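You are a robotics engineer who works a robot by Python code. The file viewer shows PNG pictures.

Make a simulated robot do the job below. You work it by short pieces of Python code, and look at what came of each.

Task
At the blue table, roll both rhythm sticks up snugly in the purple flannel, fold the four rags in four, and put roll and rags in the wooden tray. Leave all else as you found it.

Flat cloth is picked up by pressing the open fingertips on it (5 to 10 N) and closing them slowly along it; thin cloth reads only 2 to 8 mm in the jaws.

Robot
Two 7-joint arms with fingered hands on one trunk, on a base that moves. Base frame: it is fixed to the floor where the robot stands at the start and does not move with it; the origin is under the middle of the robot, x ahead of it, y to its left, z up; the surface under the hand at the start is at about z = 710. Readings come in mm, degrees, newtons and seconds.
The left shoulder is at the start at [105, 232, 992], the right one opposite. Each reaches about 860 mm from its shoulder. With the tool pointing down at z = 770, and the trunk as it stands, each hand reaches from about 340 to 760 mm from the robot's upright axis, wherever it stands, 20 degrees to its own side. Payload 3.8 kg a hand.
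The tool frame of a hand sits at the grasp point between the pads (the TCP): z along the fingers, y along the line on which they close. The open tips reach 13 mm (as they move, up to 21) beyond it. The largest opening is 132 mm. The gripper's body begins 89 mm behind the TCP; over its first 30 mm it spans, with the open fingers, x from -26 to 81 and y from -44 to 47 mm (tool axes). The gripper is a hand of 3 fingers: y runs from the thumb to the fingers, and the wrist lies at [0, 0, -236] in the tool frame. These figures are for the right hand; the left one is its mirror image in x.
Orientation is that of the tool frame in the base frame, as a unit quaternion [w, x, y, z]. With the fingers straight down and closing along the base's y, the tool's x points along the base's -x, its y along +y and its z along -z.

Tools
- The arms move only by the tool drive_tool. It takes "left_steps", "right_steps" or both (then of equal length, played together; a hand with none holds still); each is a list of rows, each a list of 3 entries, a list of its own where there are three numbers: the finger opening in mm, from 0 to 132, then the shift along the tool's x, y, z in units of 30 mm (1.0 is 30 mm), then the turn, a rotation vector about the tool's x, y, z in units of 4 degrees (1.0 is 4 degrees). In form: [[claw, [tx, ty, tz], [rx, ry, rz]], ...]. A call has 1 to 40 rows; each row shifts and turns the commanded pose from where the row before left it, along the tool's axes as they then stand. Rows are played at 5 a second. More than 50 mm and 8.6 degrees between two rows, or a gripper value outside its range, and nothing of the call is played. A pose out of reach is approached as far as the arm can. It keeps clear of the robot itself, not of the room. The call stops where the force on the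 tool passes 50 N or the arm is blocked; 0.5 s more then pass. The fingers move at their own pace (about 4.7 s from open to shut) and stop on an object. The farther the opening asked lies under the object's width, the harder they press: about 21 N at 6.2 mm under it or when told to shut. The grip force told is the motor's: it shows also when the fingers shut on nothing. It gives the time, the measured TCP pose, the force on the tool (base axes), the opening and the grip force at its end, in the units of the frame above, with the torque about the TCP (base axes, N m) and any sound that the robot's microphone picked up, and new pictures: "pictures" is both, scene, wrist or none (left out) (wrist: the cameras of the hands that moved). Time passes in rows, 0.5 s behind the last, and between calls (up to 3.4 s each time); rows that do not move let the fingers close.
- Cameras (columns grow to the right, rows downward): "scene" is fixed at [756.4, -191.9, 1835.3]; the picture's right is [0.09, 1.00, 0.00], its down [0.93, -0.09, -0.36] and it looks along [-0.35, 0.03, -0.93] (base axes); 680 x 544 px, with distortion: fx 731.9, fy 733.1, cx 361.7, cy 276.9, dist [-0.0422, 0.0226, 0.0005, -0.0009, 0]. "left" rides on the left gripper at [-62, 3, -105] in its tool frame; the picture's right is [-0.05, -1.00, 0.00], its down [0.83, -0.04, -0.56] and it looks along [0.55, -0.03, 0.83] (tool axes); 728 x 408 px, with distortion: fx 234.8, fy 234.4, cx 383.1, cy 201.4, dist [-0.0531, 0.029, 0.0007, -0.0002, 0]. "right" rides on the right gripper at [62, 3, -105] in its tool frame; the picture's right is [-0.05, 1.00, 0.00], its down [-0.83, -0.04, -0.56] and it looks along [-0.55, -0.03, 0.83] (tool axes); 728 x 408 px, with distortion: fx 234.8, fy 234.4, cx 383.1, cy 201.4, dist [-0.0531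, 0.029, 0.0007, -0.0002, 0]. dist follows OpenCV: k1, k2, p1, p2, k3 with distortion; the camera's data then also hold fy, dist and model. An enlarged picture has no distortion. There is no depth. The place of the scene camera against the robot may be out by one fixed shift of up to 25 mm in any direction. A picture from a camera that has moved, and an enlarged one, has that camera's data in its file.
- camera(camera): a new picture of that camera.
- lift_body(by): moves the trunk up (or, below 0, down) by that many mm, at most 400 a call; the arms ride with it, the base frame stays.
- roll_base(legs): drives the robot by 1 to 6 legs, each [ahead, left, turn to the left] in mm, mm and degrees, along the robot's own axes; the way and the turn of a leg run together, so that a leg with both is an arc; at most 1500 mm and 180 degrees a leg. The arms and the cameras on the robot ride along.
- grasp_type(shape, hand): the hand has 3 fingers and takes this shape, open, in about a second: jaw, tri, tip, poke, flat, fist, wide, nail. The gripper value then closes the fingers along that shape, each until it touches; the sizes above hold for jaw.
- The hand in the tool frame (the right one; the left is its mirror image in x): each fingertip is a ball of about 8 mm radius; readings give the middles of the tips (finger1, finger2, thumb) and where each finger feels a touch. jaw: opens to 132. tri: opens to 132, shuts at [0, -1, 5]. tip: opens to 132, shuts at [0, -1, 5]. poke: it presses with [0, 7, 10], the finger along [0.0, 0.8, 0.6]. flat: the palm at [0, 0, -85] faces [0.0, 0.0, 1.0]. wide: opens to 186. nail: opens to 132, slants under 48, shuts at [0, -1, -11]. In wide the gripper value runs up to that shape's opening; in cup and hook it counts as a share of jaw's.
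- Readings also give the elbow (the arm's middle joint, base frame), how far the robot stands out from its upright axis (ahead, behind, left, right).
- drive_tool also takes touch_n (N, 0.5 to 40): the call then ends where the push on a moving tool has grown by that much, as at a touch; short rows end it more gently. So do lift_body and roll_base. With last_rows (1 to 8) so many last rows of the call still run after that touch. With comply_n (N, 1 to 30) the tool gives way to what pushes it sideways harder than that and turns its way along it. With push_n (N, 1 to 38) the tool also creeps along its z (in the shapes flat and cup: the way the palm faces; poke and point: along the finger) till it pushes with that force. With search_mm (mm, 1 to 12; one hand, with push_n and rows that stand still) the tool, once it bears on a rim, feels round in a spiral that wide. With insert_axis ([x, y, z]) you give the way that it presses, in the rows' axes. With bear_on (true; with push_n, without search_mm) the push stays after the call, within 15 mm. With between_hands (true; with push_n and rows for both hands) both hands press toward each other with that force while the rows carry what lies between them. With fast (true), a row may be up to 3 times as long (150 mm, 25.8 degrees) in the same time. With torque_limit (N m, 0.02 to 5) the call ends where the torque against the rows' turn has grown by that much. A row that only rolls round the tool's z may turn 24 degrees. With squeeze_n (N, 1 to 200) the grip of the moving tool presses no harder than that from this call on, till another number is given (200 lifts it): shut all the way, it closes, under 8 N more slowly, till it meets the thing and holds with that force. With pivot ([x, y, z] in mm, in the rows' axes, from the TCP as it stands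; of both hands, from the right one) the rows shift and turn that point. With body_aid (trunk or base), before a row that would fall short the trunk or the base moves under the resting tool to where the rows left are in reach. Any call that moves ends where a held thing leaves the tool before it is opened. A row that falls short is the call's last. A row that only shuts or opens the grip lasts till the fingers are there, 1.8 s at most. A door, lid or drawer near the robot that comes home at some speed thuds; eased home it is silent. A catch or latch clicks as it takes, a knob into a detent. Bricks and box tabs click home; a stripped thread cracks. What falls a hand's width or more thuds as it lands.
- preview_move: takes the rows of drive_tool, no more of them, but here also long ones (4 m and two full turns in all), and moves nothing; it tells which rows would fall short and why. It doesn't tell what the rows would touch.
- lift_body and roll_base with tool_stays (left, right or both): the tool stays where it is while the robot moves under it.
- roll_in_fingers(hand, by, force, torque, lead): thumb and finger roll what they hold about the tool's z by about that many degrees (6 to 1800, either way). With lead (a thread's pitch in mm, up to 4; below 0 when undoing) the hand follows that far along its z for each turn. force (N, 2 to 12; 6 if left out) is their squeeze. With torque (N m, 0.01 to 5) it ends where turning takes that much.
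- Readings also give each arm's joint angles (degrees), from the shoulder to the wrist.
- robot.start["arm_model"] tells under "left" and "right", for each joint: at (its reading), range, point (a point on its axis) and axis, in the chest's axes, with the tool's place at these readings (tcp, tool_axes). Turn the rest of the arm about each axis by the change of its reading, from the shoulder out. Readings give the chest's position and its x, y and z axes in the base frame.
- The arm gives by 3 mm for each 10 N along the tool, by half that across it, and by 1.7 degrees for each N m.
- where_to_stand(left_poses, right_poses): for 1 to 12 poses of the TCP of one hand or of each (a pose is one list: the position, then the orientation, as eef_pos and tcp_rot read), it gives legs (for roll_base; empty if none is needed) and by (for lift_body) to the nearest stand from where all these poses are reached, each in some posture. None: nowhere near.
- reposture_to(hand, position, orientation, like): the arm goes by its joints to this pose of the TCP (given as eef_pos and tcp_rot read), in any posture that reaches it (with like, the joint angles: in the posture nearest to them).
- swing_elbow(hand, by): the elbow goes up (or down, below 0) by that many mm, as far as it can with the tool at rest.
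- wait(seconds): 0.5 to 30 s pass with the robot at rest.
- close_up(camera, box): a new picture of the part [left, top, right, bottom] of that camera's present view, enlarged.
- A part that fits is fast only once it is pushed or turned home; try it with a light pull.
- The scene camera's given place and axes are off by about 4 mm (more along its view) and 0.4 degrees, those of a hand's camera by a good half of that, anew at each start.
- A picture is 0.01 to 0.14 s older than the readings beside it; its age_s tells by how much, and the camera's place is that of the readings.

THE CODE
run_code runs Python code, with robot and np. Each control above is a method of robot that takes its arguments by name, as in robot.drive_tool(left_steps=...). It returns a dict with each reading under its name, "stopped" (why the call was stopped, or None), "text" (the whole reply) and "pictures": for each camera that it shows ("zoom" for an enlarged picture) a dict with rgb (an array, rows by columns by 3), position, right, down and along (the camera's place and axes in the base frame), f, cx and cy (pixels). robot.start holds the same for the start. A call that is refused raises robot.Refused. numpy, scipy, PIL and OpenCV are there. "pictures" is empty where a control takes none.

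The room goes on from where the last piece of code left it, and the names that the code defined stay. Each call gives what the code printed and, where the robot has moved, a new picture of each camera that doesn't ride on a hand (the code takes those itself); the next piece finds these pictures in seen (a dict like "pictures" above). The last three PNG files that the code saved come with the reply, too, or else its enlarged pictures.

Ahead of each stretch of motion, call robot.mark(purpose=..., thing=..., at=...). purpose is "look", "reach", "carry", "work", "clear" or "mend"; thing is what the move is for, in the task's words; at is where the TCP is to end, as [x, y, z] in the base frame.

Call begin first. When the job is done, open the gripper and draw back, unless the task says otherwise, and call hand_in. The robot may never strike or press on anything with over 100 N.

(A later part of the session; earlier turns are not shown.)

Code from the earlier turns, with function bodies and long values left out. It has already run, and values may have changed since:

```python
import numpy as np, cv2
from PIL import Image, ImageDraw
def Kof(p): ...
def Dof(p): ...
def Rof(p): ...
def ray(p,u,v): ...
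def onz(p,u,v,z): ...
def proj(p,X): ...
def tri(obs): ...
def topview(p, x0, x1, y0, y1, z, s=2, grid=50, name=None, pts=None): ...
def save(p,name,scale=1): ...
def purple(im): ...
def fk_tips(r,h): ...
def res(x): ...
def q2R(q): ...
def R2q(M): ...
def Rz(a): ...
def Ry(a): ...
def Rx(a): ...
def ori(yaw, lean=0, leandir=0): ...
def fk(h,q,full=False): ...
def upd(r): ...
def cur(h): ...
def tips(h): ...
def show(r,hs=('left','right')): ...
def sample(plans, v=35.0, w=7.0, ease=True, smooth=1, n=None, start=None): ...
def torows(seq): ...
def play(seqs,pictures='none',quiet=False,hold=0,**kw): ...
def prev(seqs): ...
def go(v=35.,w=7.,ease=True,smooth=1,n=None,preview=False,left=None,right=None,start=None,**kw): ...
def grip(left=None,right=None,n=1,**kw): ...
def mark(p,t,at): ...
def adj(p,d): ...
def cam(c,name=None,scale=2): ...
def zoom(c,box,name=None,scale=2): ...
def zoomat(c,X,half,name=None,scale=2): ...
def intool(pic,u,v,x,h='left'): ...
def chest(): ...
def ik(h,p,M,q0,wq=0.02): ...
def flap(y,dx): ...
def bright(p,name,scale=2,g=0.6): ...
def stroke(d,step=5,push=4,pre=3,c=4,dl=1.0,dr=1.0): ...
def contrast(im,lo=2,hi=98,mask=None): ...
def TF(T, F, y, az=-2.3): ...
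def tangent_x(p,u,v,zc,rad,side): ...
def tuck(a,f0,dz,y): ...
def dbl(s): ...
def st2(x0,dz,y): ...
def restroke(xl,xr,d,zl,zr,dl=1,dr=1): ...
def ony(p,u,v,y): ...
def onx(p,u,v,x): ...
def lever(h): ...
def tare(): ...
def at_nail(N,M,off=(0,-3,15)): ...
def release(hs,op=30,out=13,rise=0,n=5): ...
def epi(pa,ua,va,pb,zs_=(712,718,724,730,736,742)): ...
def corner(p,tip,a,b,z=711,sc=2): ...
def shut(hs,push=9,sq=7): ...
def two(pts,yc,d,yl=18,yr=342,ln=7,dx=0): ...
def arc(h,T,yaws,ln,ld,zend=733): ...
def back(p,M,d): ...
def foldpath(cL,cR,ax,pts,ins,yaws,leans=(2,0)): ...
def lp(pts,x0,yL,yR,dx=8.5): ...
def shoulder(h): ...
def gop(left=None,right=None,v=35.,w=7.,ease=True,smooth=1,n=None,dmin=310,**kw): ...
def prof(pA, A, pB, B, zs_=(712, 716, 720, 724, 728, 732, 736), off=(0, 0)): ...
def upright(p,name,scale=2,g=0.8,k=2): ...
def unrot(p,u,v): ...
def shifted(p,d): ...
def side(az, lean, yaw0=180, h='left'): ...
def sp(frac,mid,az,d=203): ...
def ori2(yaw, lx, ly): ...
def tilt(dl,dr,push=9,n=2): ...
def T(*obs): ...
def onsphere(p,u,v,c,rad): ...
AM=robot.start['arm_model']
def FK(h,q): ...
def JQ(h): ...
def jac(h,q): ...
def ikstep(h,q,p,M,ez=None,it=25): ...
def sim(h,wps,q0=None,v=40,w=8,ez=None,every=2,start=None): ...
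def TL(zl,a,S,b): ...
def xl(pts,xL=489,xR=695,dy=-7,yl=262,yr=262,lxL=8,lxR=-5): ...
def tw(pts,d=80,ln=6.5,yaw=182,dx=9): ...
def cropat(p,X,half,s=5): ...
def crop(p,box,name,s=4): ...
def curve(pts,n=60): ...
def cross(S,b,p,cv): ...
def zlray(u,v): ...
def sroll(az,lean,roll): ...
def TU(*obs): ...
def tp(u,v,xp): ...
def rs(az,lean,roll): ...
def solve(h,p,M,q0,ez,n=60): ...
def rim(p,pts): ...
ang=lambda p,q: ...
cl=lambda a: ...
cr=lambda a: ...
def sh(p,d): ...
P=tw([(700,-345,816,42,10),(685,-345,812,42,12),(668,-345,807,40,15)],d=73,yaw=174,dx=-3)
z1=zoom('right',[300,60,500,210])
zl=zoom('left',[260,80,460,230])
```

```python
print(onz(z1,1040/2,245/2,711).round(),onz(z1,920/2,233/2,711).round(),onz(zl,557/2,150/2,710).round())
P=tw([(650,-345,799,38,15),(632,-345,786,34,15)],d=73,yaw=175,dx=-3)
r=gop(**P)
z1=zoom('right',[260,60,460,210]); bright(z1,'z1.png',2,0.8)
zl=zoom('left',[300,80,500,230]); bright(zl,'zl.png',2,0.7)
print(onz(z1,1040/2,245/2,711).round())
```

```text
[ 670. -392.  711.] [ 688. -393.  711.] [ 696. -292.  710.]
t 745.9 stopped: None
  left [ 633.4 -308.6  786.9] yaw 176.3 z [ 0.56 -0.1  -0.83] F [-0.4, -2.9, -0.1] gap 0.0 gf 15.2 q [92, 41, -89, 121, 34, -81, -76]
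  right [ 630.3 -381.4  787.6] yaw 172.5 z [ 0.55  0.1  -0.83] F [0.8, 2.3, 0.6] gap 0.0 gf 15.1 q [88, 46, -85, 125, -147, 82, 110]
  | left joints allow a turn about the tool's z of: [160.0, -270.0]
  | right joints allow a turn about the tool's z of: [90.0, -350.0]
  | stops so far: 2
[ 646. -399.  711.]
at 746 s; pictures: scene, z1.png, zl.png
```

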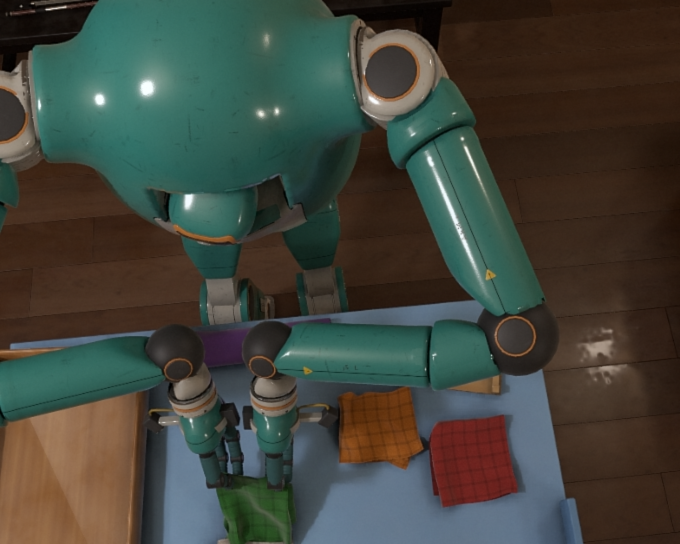

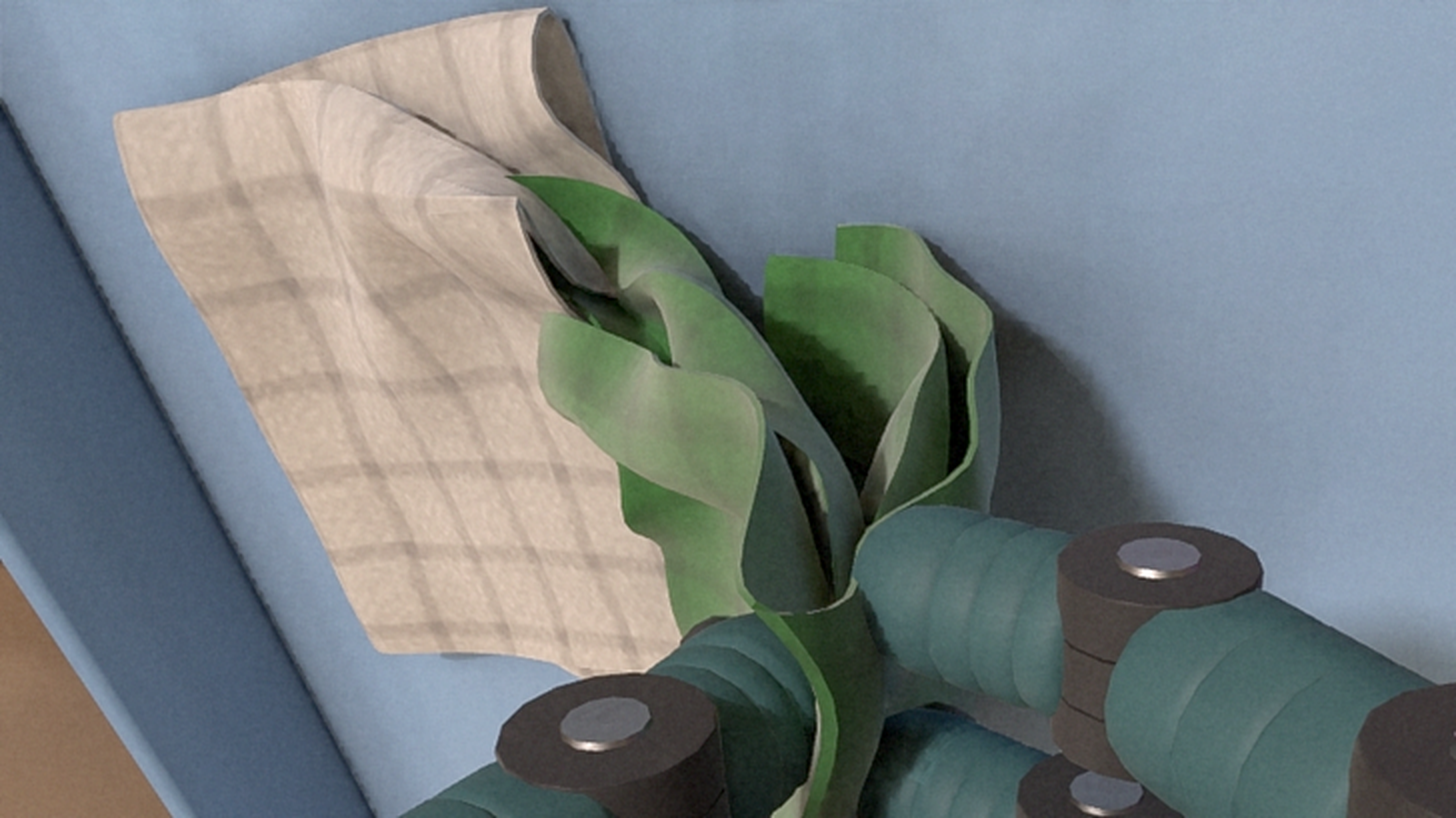

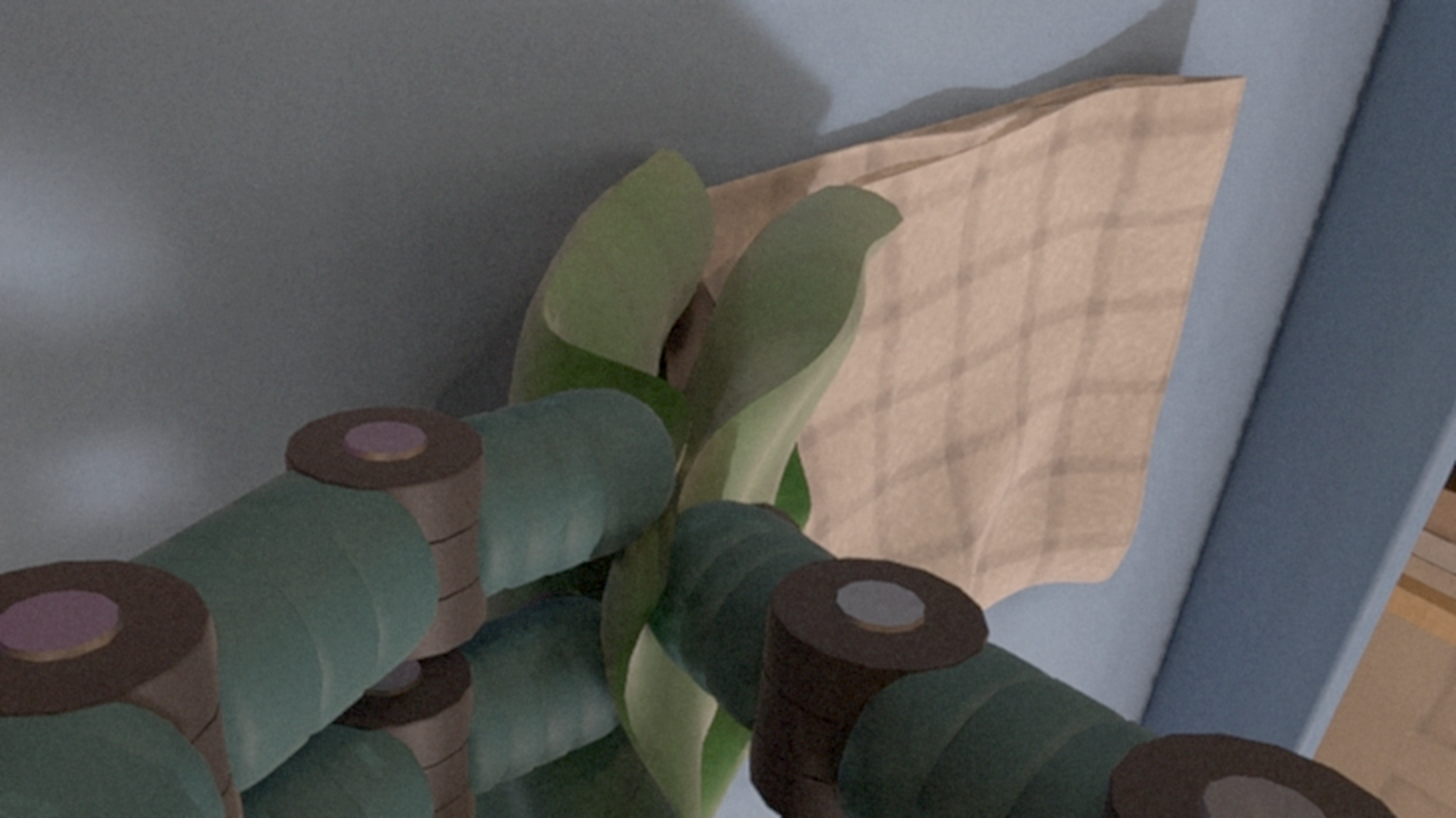

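```python
mark('work','green rag, second fold',[580,-346,735])
P=tw([(608,-345,767,27,20),(590,-346,748,19,18),(580,-346,736,12,12)],d=73,yaw=176,dx=-2)
r=gop(**P)
pr=cam('right'); bright(pr,'r.png',2,0.8); pl=cam('left'); bright(pl,'l.png',2,0.8)
z2=zoom('scene',[175,394,345,544]); bright(z2,'z2.png',2,0.7)
```

```text
t 747.5 stopped: None
  left [ 581.  -309.8  735.7] yaw 176.8 z [ 0.2  -0.11 -0.97] F [-0.2, -2.6, 0.4] gap 0.0 gf 14.7 q [89, 41, -86, 114, 56, -73, -85]
  right [ 579.8 -382.3  736.9] yaw 174.9 z [ 0.21  0.11 -0.97] F [0.6, 1.9, 1.0] gap 0.0 gf 15.6 q [86, 46, -84, 118, -126, 73, 101]
  | left joints allow a turn about the tool's z of: [140.0, -330.0]
  | right joints allow a turn about the tool's z of: [120.0, -330.0]
  | stops so far: 2
at 748 s; pictures: scene, r.png, l.png, z2.png
```

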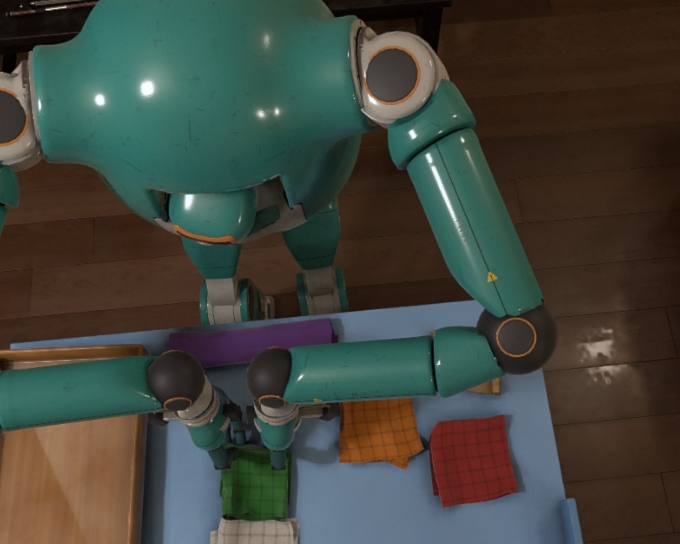

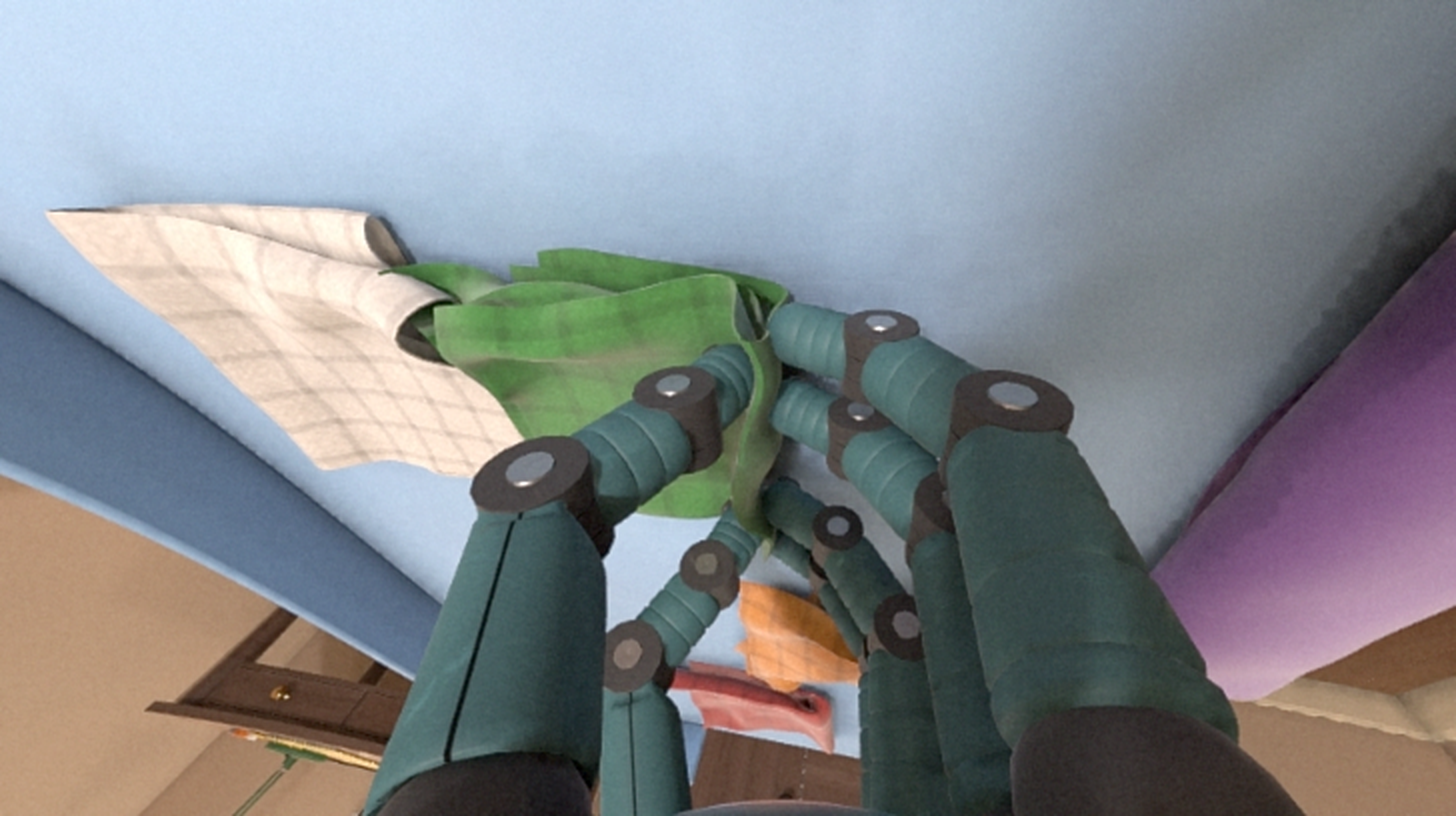

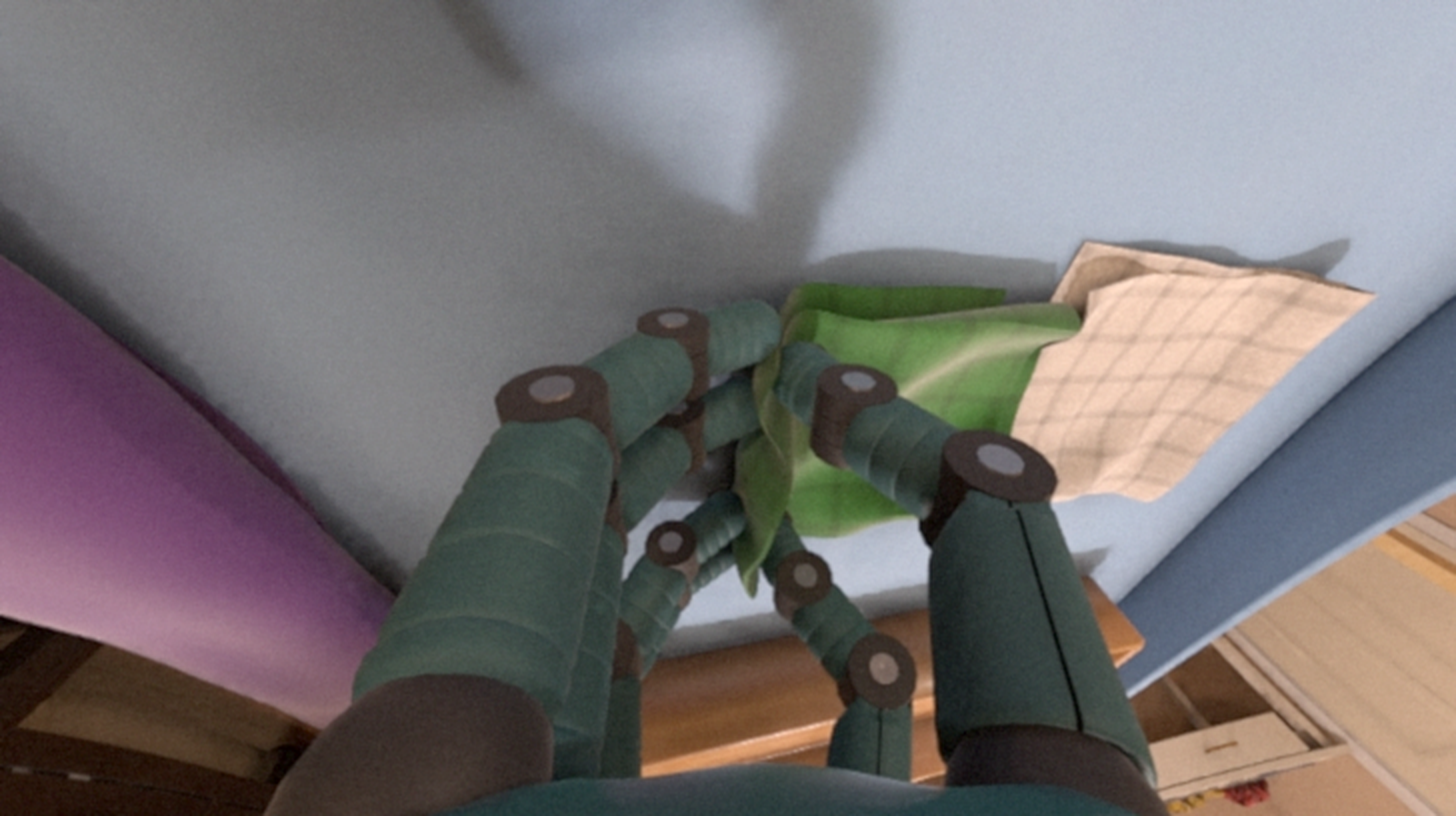

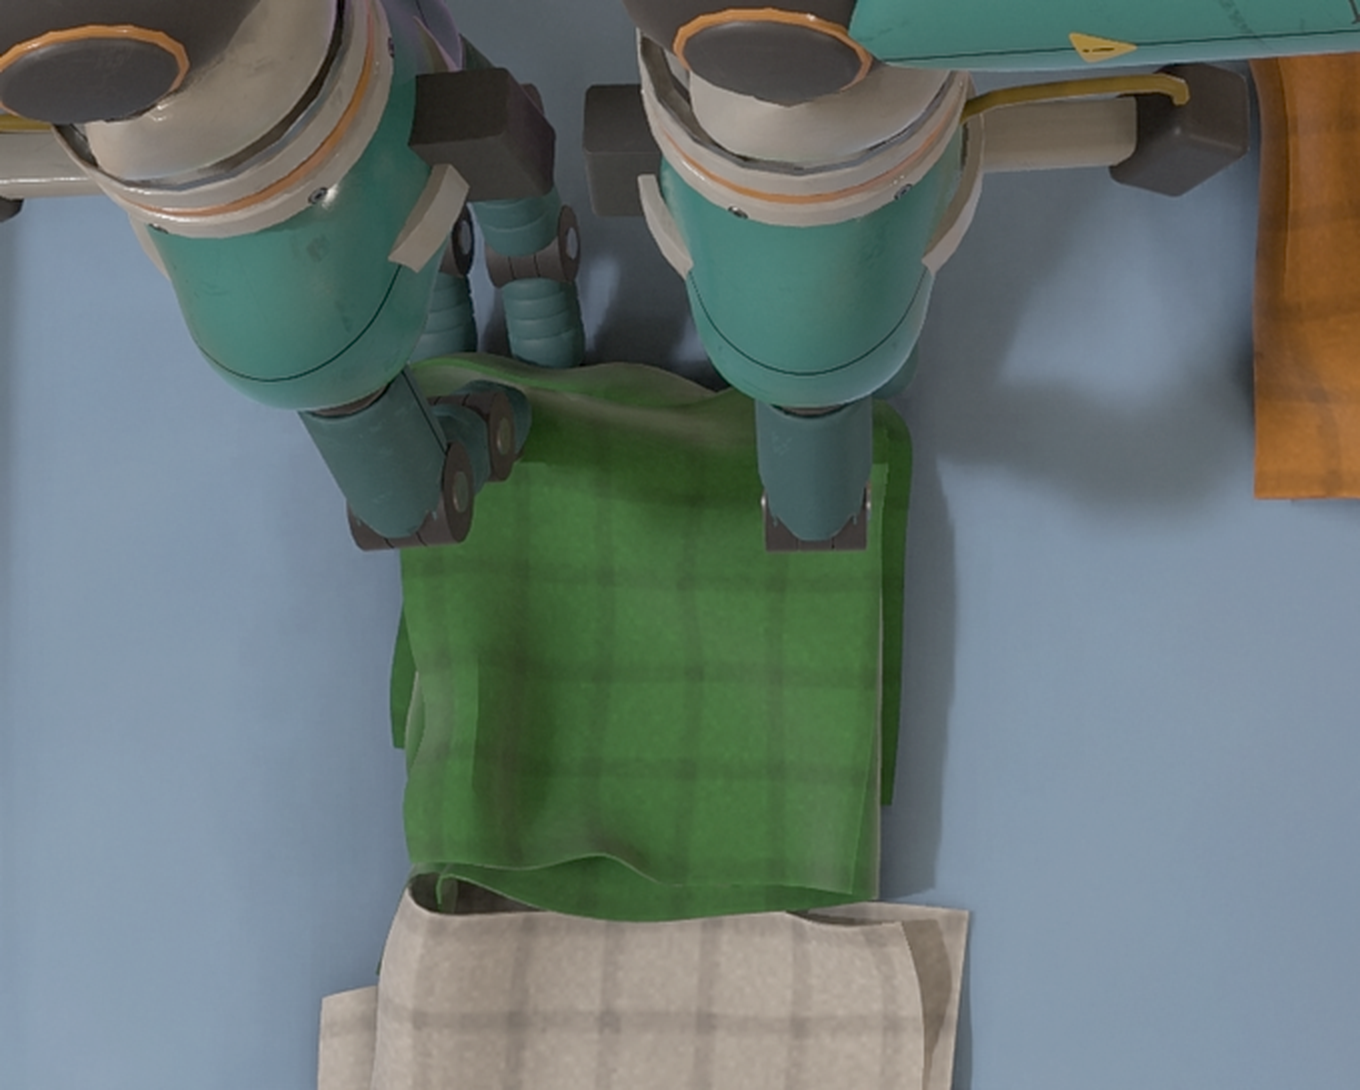

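```python
P=tw([(578,-346,731,12,8)],d=73,yaw=176,dx=-2)
r=gop(**P)
mark('clear','green rag',[570,-346,810])
P=tw([(573,-346,732,12,6)],d=73,yaw=176,dx=-2)
for h in P: P[h]=[(p,R,18,v) for p,R,c,v in P[h]]
r=gop(**P,n=5)
r=gop(left=[((570,-308,765),ori2(176,10,-6.5),20,25),((570,-280,815),ori2(178,2,-6.5),30,35)],right=[((568,-384,766),ori2(176,10,6.5),20,25),((590,-405,815),ori2(178,2,6.5),30,35)])
pr=cam('right'); bright(pr,'r.png',2,0.8); pl=cam('left'); bright(pl,'l.png',2,0.8)
z2=zoom('scene',[175,394,345,544]); bright(z2,'z2.png',2,0.7)
```

```text
t 748.2 stopped: None
  left [ 579.2 -309.6  731. ] yaw 176.3 z [ 0.21 -0.11 -0.97] F [-0.5, -2.3, 0.7] gap 0.0 gf 15.2 q [88, 41, -86, 114, 54, -72, -85]
  right [ 576.6 -381.8  733.7] yaw 175.5 z [ 0.21  0.12 -0.97] F [0.2, 2.0, 5.9] gap 0.0 gf 15.0 q [85, 46, -84, 118, -126, 73, 101]
  | left joints allow a turn about the tool's z of: [150.0, -330.0]
  | right joints allow a turn about the tool's z of: [120.0, -330.0]
  | stops so far: 2
  err right [-0.4  0.7  1.7] 0.5
t 750.6 stopped: None
  left [ 574.8 -308.2  731.3] yaw 176.9 z [ 0.21 -0.11 -0.97] F [0.3, -0.1, 0.3] gap 17.0 gf 0.0 q [88, 41, -86, 115, 55, -73, -84]
  right [ 572.3 -383.9  730.9] yaw 175.2 z [ 0.2   0.1  -0.97] F [-0.6, -0.4, 0.3] gap 18.7 gf 0.1 q [85, 46, -84, 118, -126, 74, 101]
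  | left joints allow a turn about the tool's z of: [150.0, -330.0]
  | right joints allow a turn about the tool's z of: [120.0, -330.0]
  | stops so far: 2
  err left [ 0.8  1.3 -0.7] 0.3
  err right [ 0.3 -1.4 -2.1] 0.5
t 752.1 stopped: None
  left [ 569.3 -280.7  816. ] yaw 177.9 z [ 0.03 -0.11 -0.99] F [0.4, -0.1, 0.1] gap 31.0 gf 0.0 q [94, 50, -78, 118, 78, -77, -92]
  right [ 590.1 -404.6  815.4] yaw 178.1 z [ 0.04  0.12 -0.99] F [0.0, -0.5, 0.7] gap 30.5 gf 0.0 q [93, 53, -76, 116, -101, 76, 86]
  | left joints allow a turn about the tool's z of: [80.0, -280.0]
  | right joints allow a turn about the tool's z of: [90.0, -260.0]
  | stops so far: 2
at 752 s; pictures: scene, r.png, l.png, z2.png
```

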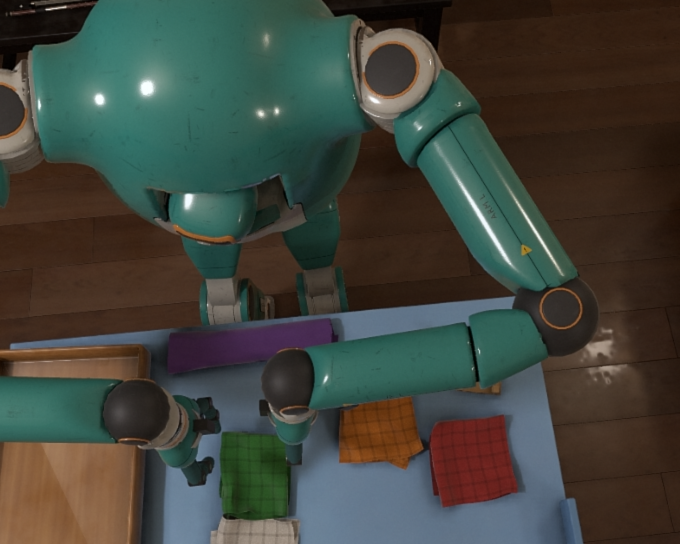

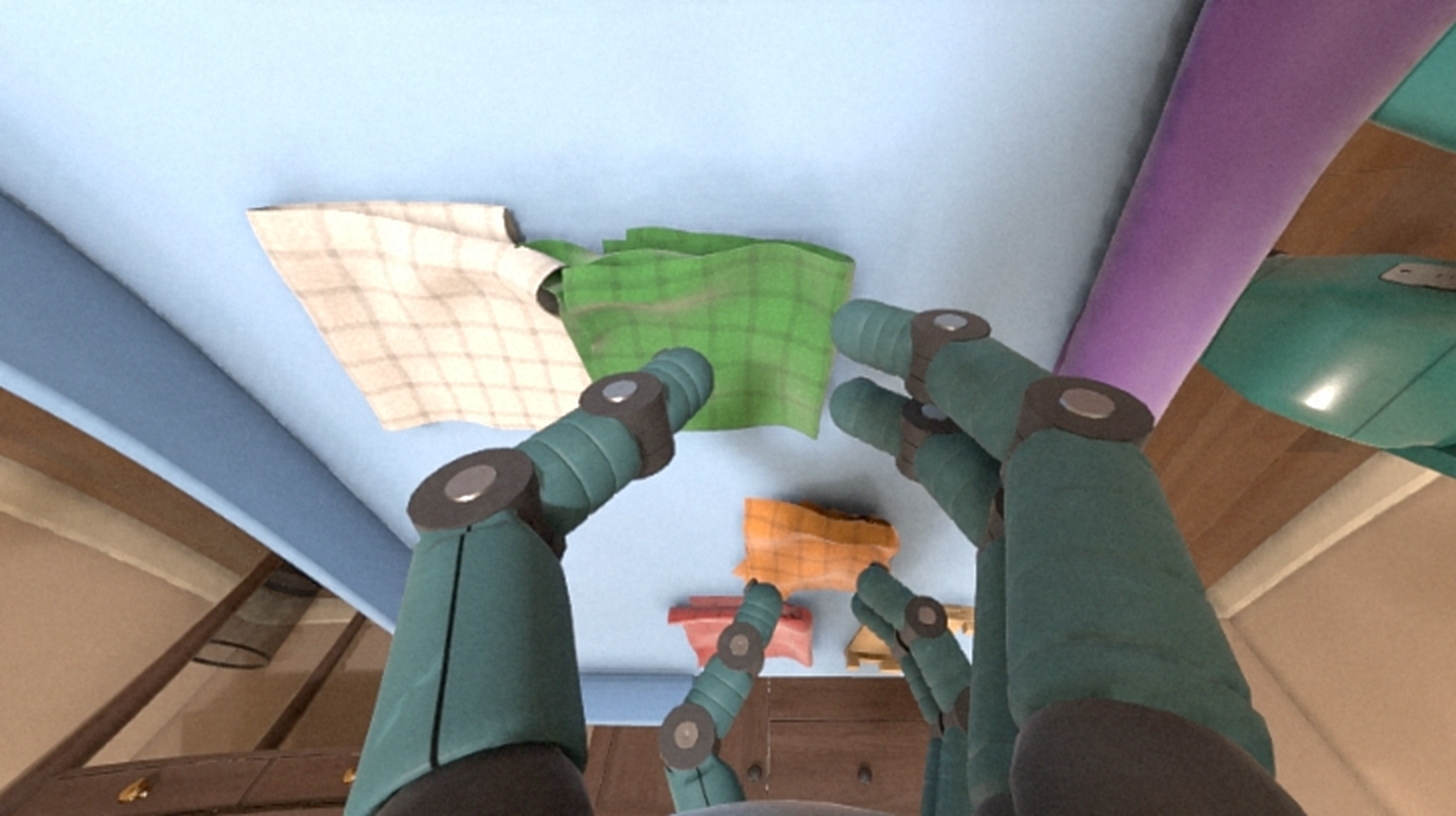

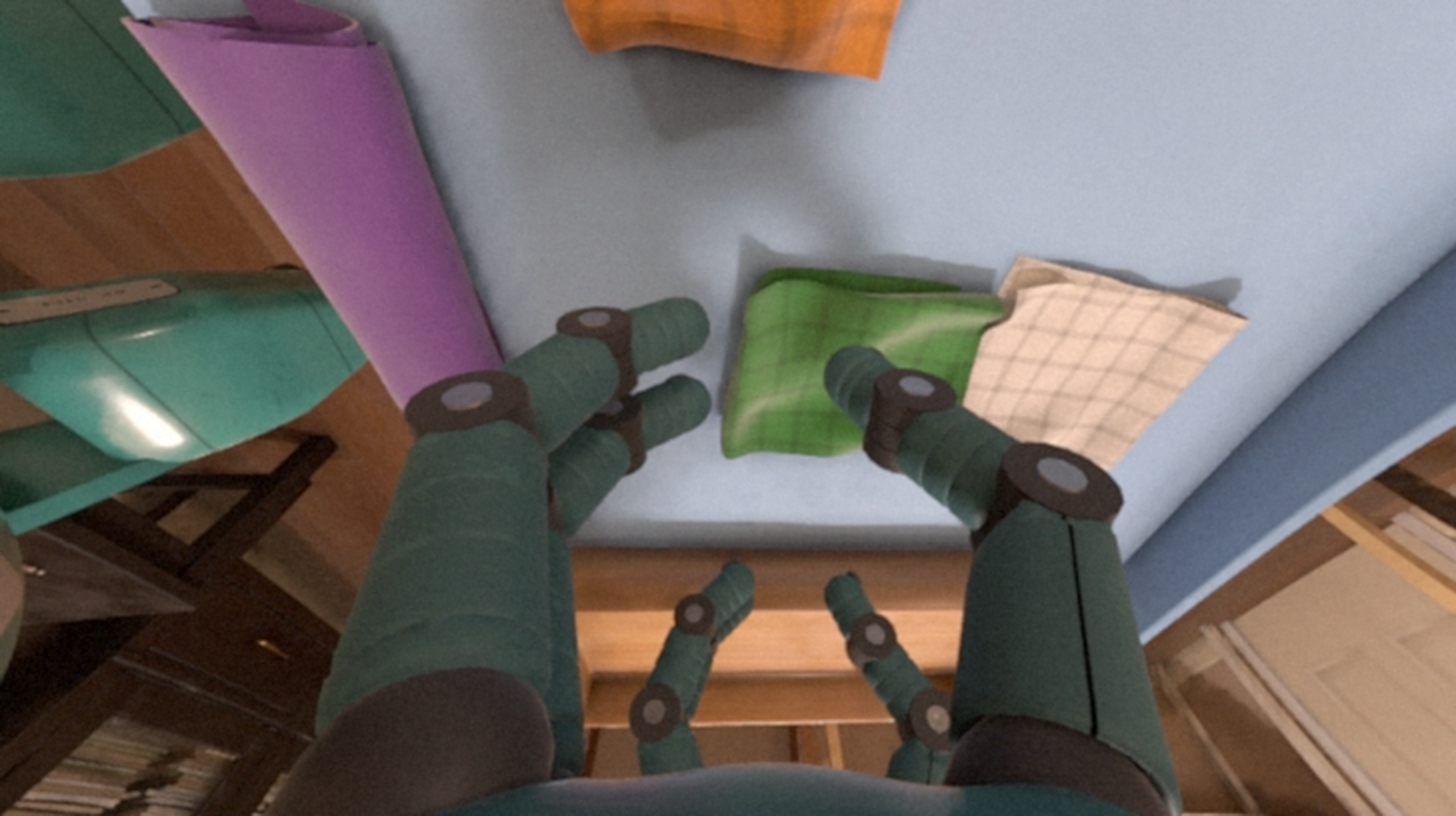

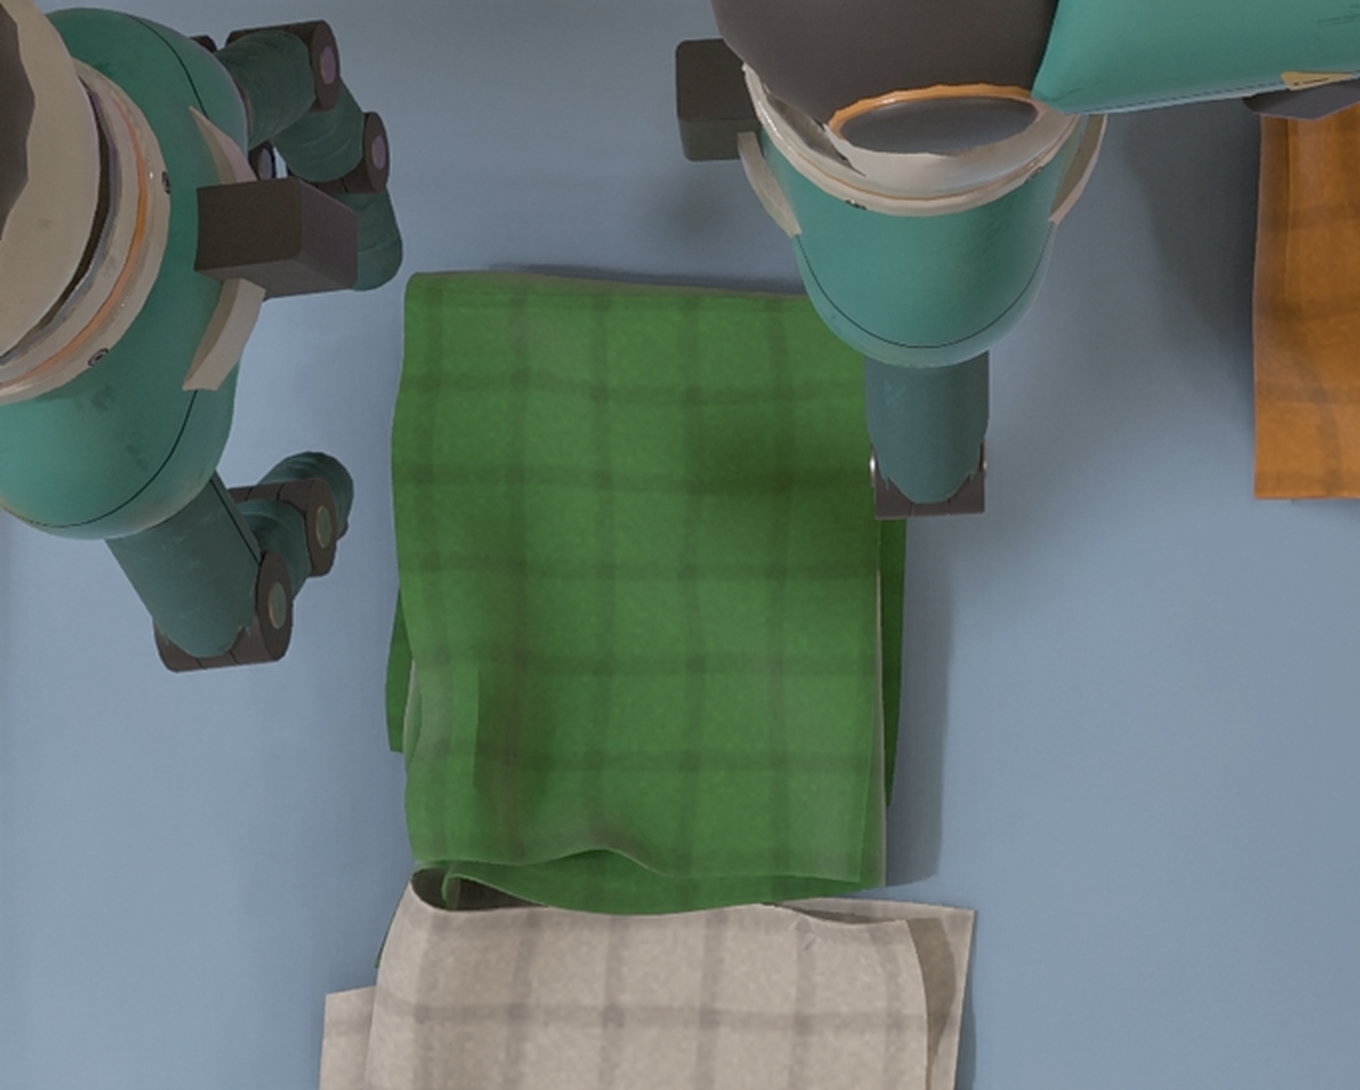

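```python
p0=robot.start['pictures']['scene']; ps=cam('scene')
topview(p0,360,740,-700,-440,755,3,20,'t0.png')
topview(ps,360,740,-700,-440,755,3,20,'t1.png')
A=Image.open('t0.png');B=Image.open('t1.png');C=Image.new('RGB',(A.width*2,A.height));C.paste(A,(0,0));C.paste(B,(A.width,0));C.save('c.png')
topview(pl,380,860,-780,-440,755,2.4,20,'tl.png')
import os
bright(pl,'l.png',2,0.8)
```

```text
at 752 s; pictures: c.png, tl.png, l.png
```

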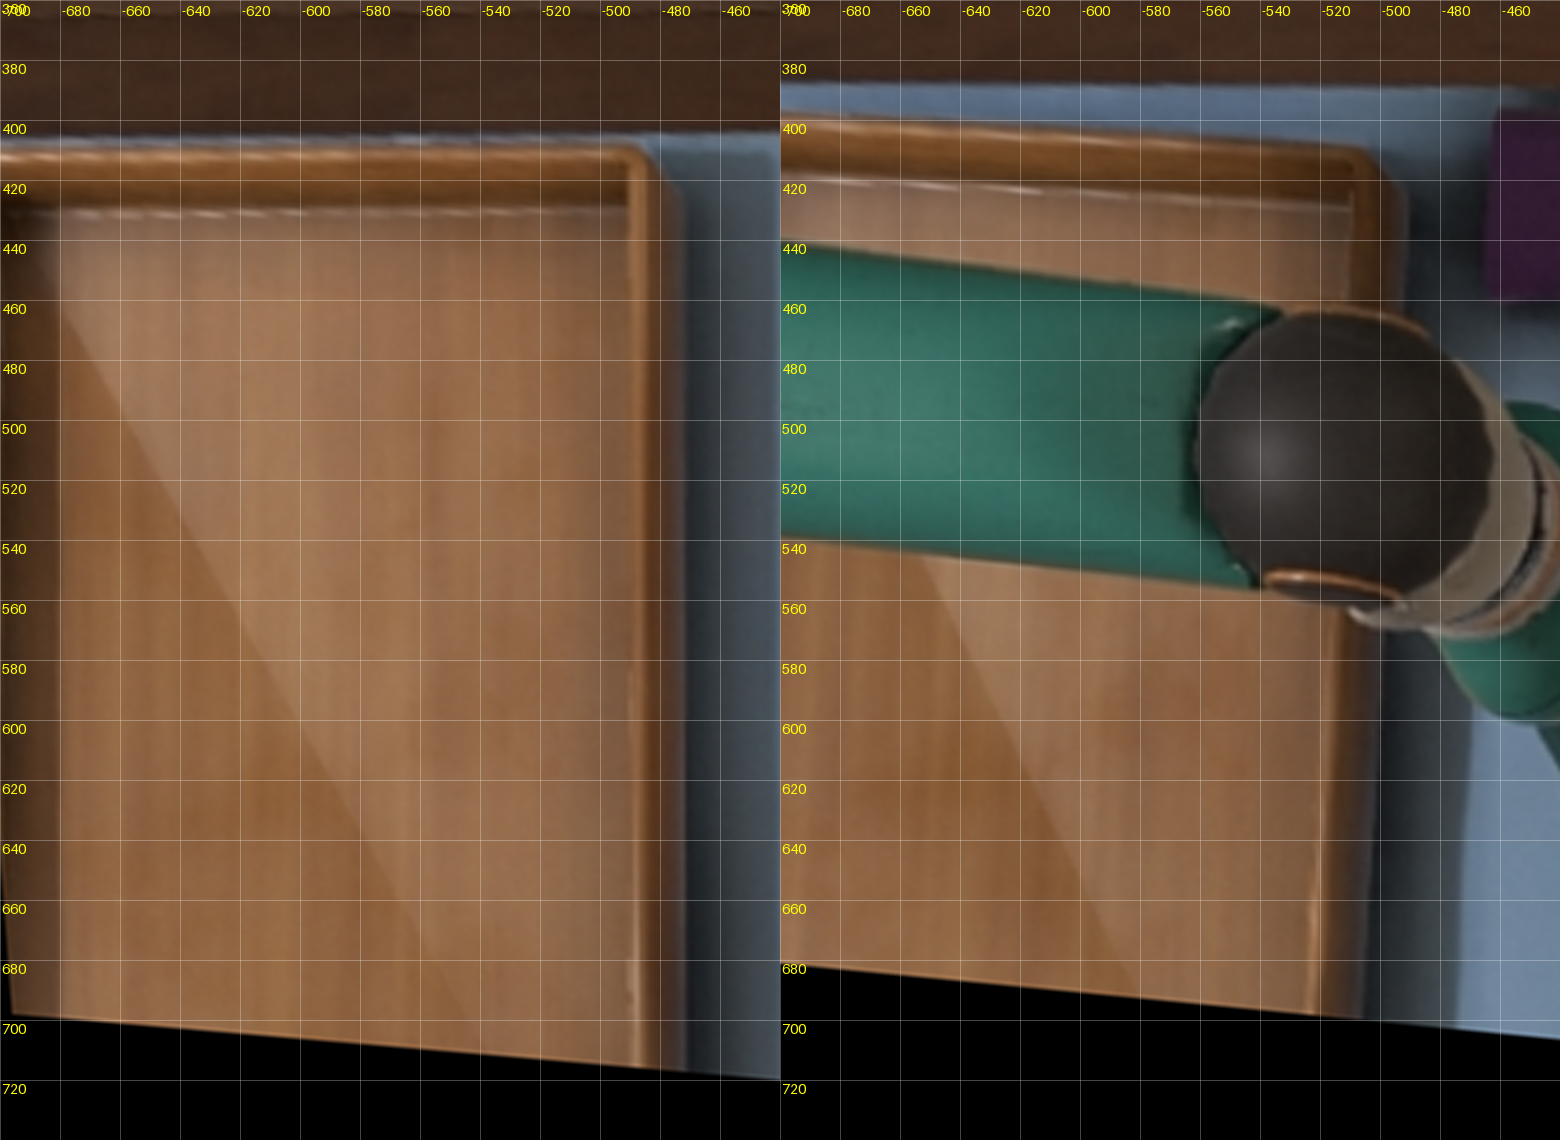

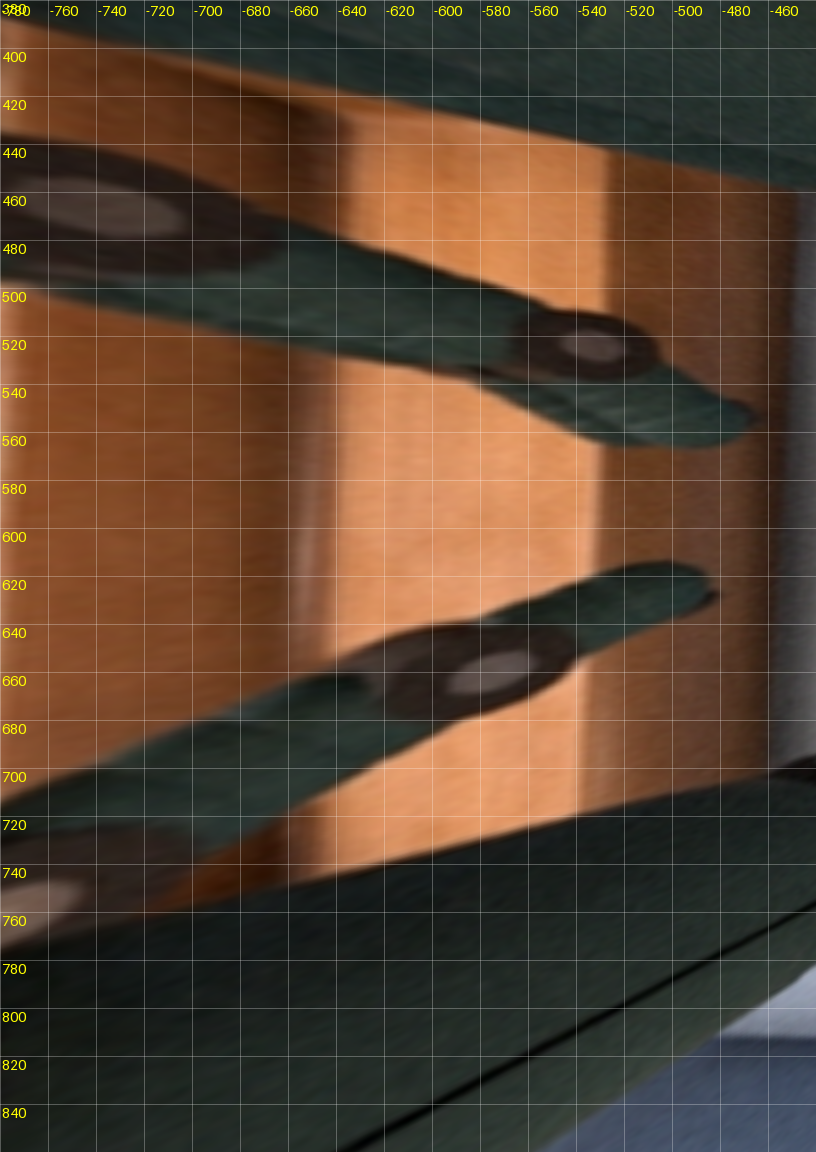

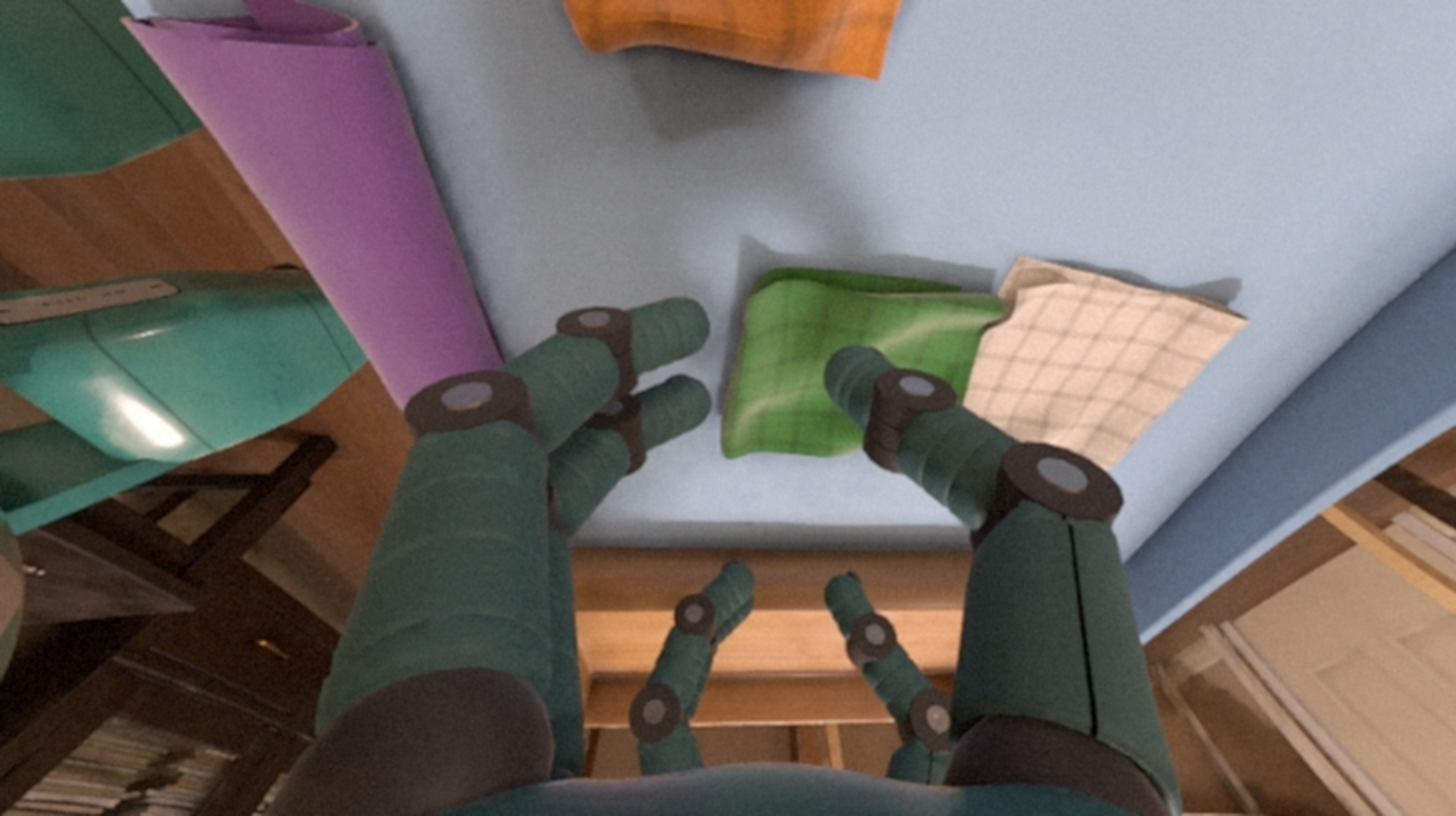

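```python
PL=[((572,-150,815),ori2(180,2,-3),36,50),((578,-22,800),ori2(182,5,0),40,40)]
PR=[((612,-480,812),ori2(225,0,3),36,40),((627,-526,778),ori2(267,0,0),40,30)]
sim('left',PL,every=4); sim('right',PR,every=4)
mark('mend','wooden tray, back to its place',[627,-526,778])
r=gop(left=PL,right=PR,w=8)
pr=cam('right'); bright(pr,'r.png',2,0.8); pl=cam('left'); bright(pl,'l.png',2,0.8)
print(tips('right'))
```

```text
0 [ 94  50 -78 118  78 -77 -93] elbow [ 529.   40. 1092.] margin 25 j 4
4 [  88   75  -78  126   79  -72 -107] elbow [ 444.  153. 1127.] margin 18 j 4
7 [  83   89  -80  124   78  -66 -119] elbow [ 383.  193. 1150.] margin 19 j 4
0 [  93   53  -76  116 -101   76   86] elbow [ 520. -721. 1092.] margin 27 j 4
4 [ 93  59 -78 115 -97  75  53] elbow [ 508. -745. 1104.] margin 29 j 4
8 [ 92  63 -80 112 -96  75  17] elbow [ 495. -764. 1111.] margin 31 j 4
12 [ 91  64 -83 110 -98  73 -16] elbow [ 488. -772. 1108.] margin 34 j 4
13 [ 91  65 -83 109 -98  73 -21] elbow [ 487. -773. 1107.] margin 34 j 4
t 755.7 stopped: None
  left [577.9 -22.6 800.1] yaw -178.1 z [ 0.08  0.   -1.  ] F [0.2, -0.1, 0.1] gap 40.2 gf 0.0 q [82, 89, -79, 125, 78, -66, -119]
  right [ 626.7 -526.4  777.5] yaw -93.2 z [-0.01  0.   -1.  ] F [-0.3, -0.2, 0.1] gap 39.6 gf 0.0 q [90, 65, -82, 109, -98, 73, -21]
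  | left joints allow a turn about the tool's z of: [50.0, -290.0]
  | right joints allow a turn about the tool's z of: [190.0, -150.0]
  | stops so far: 2
[[ 637.52458291 -554.35028832  772.73032625]
 [ 613.00005935 -554.07760166  772.57739982]
 [ 628.141736   -498.43756861  773.29597479]]
at 756 s; pictures: scene, r.png, l.png
```

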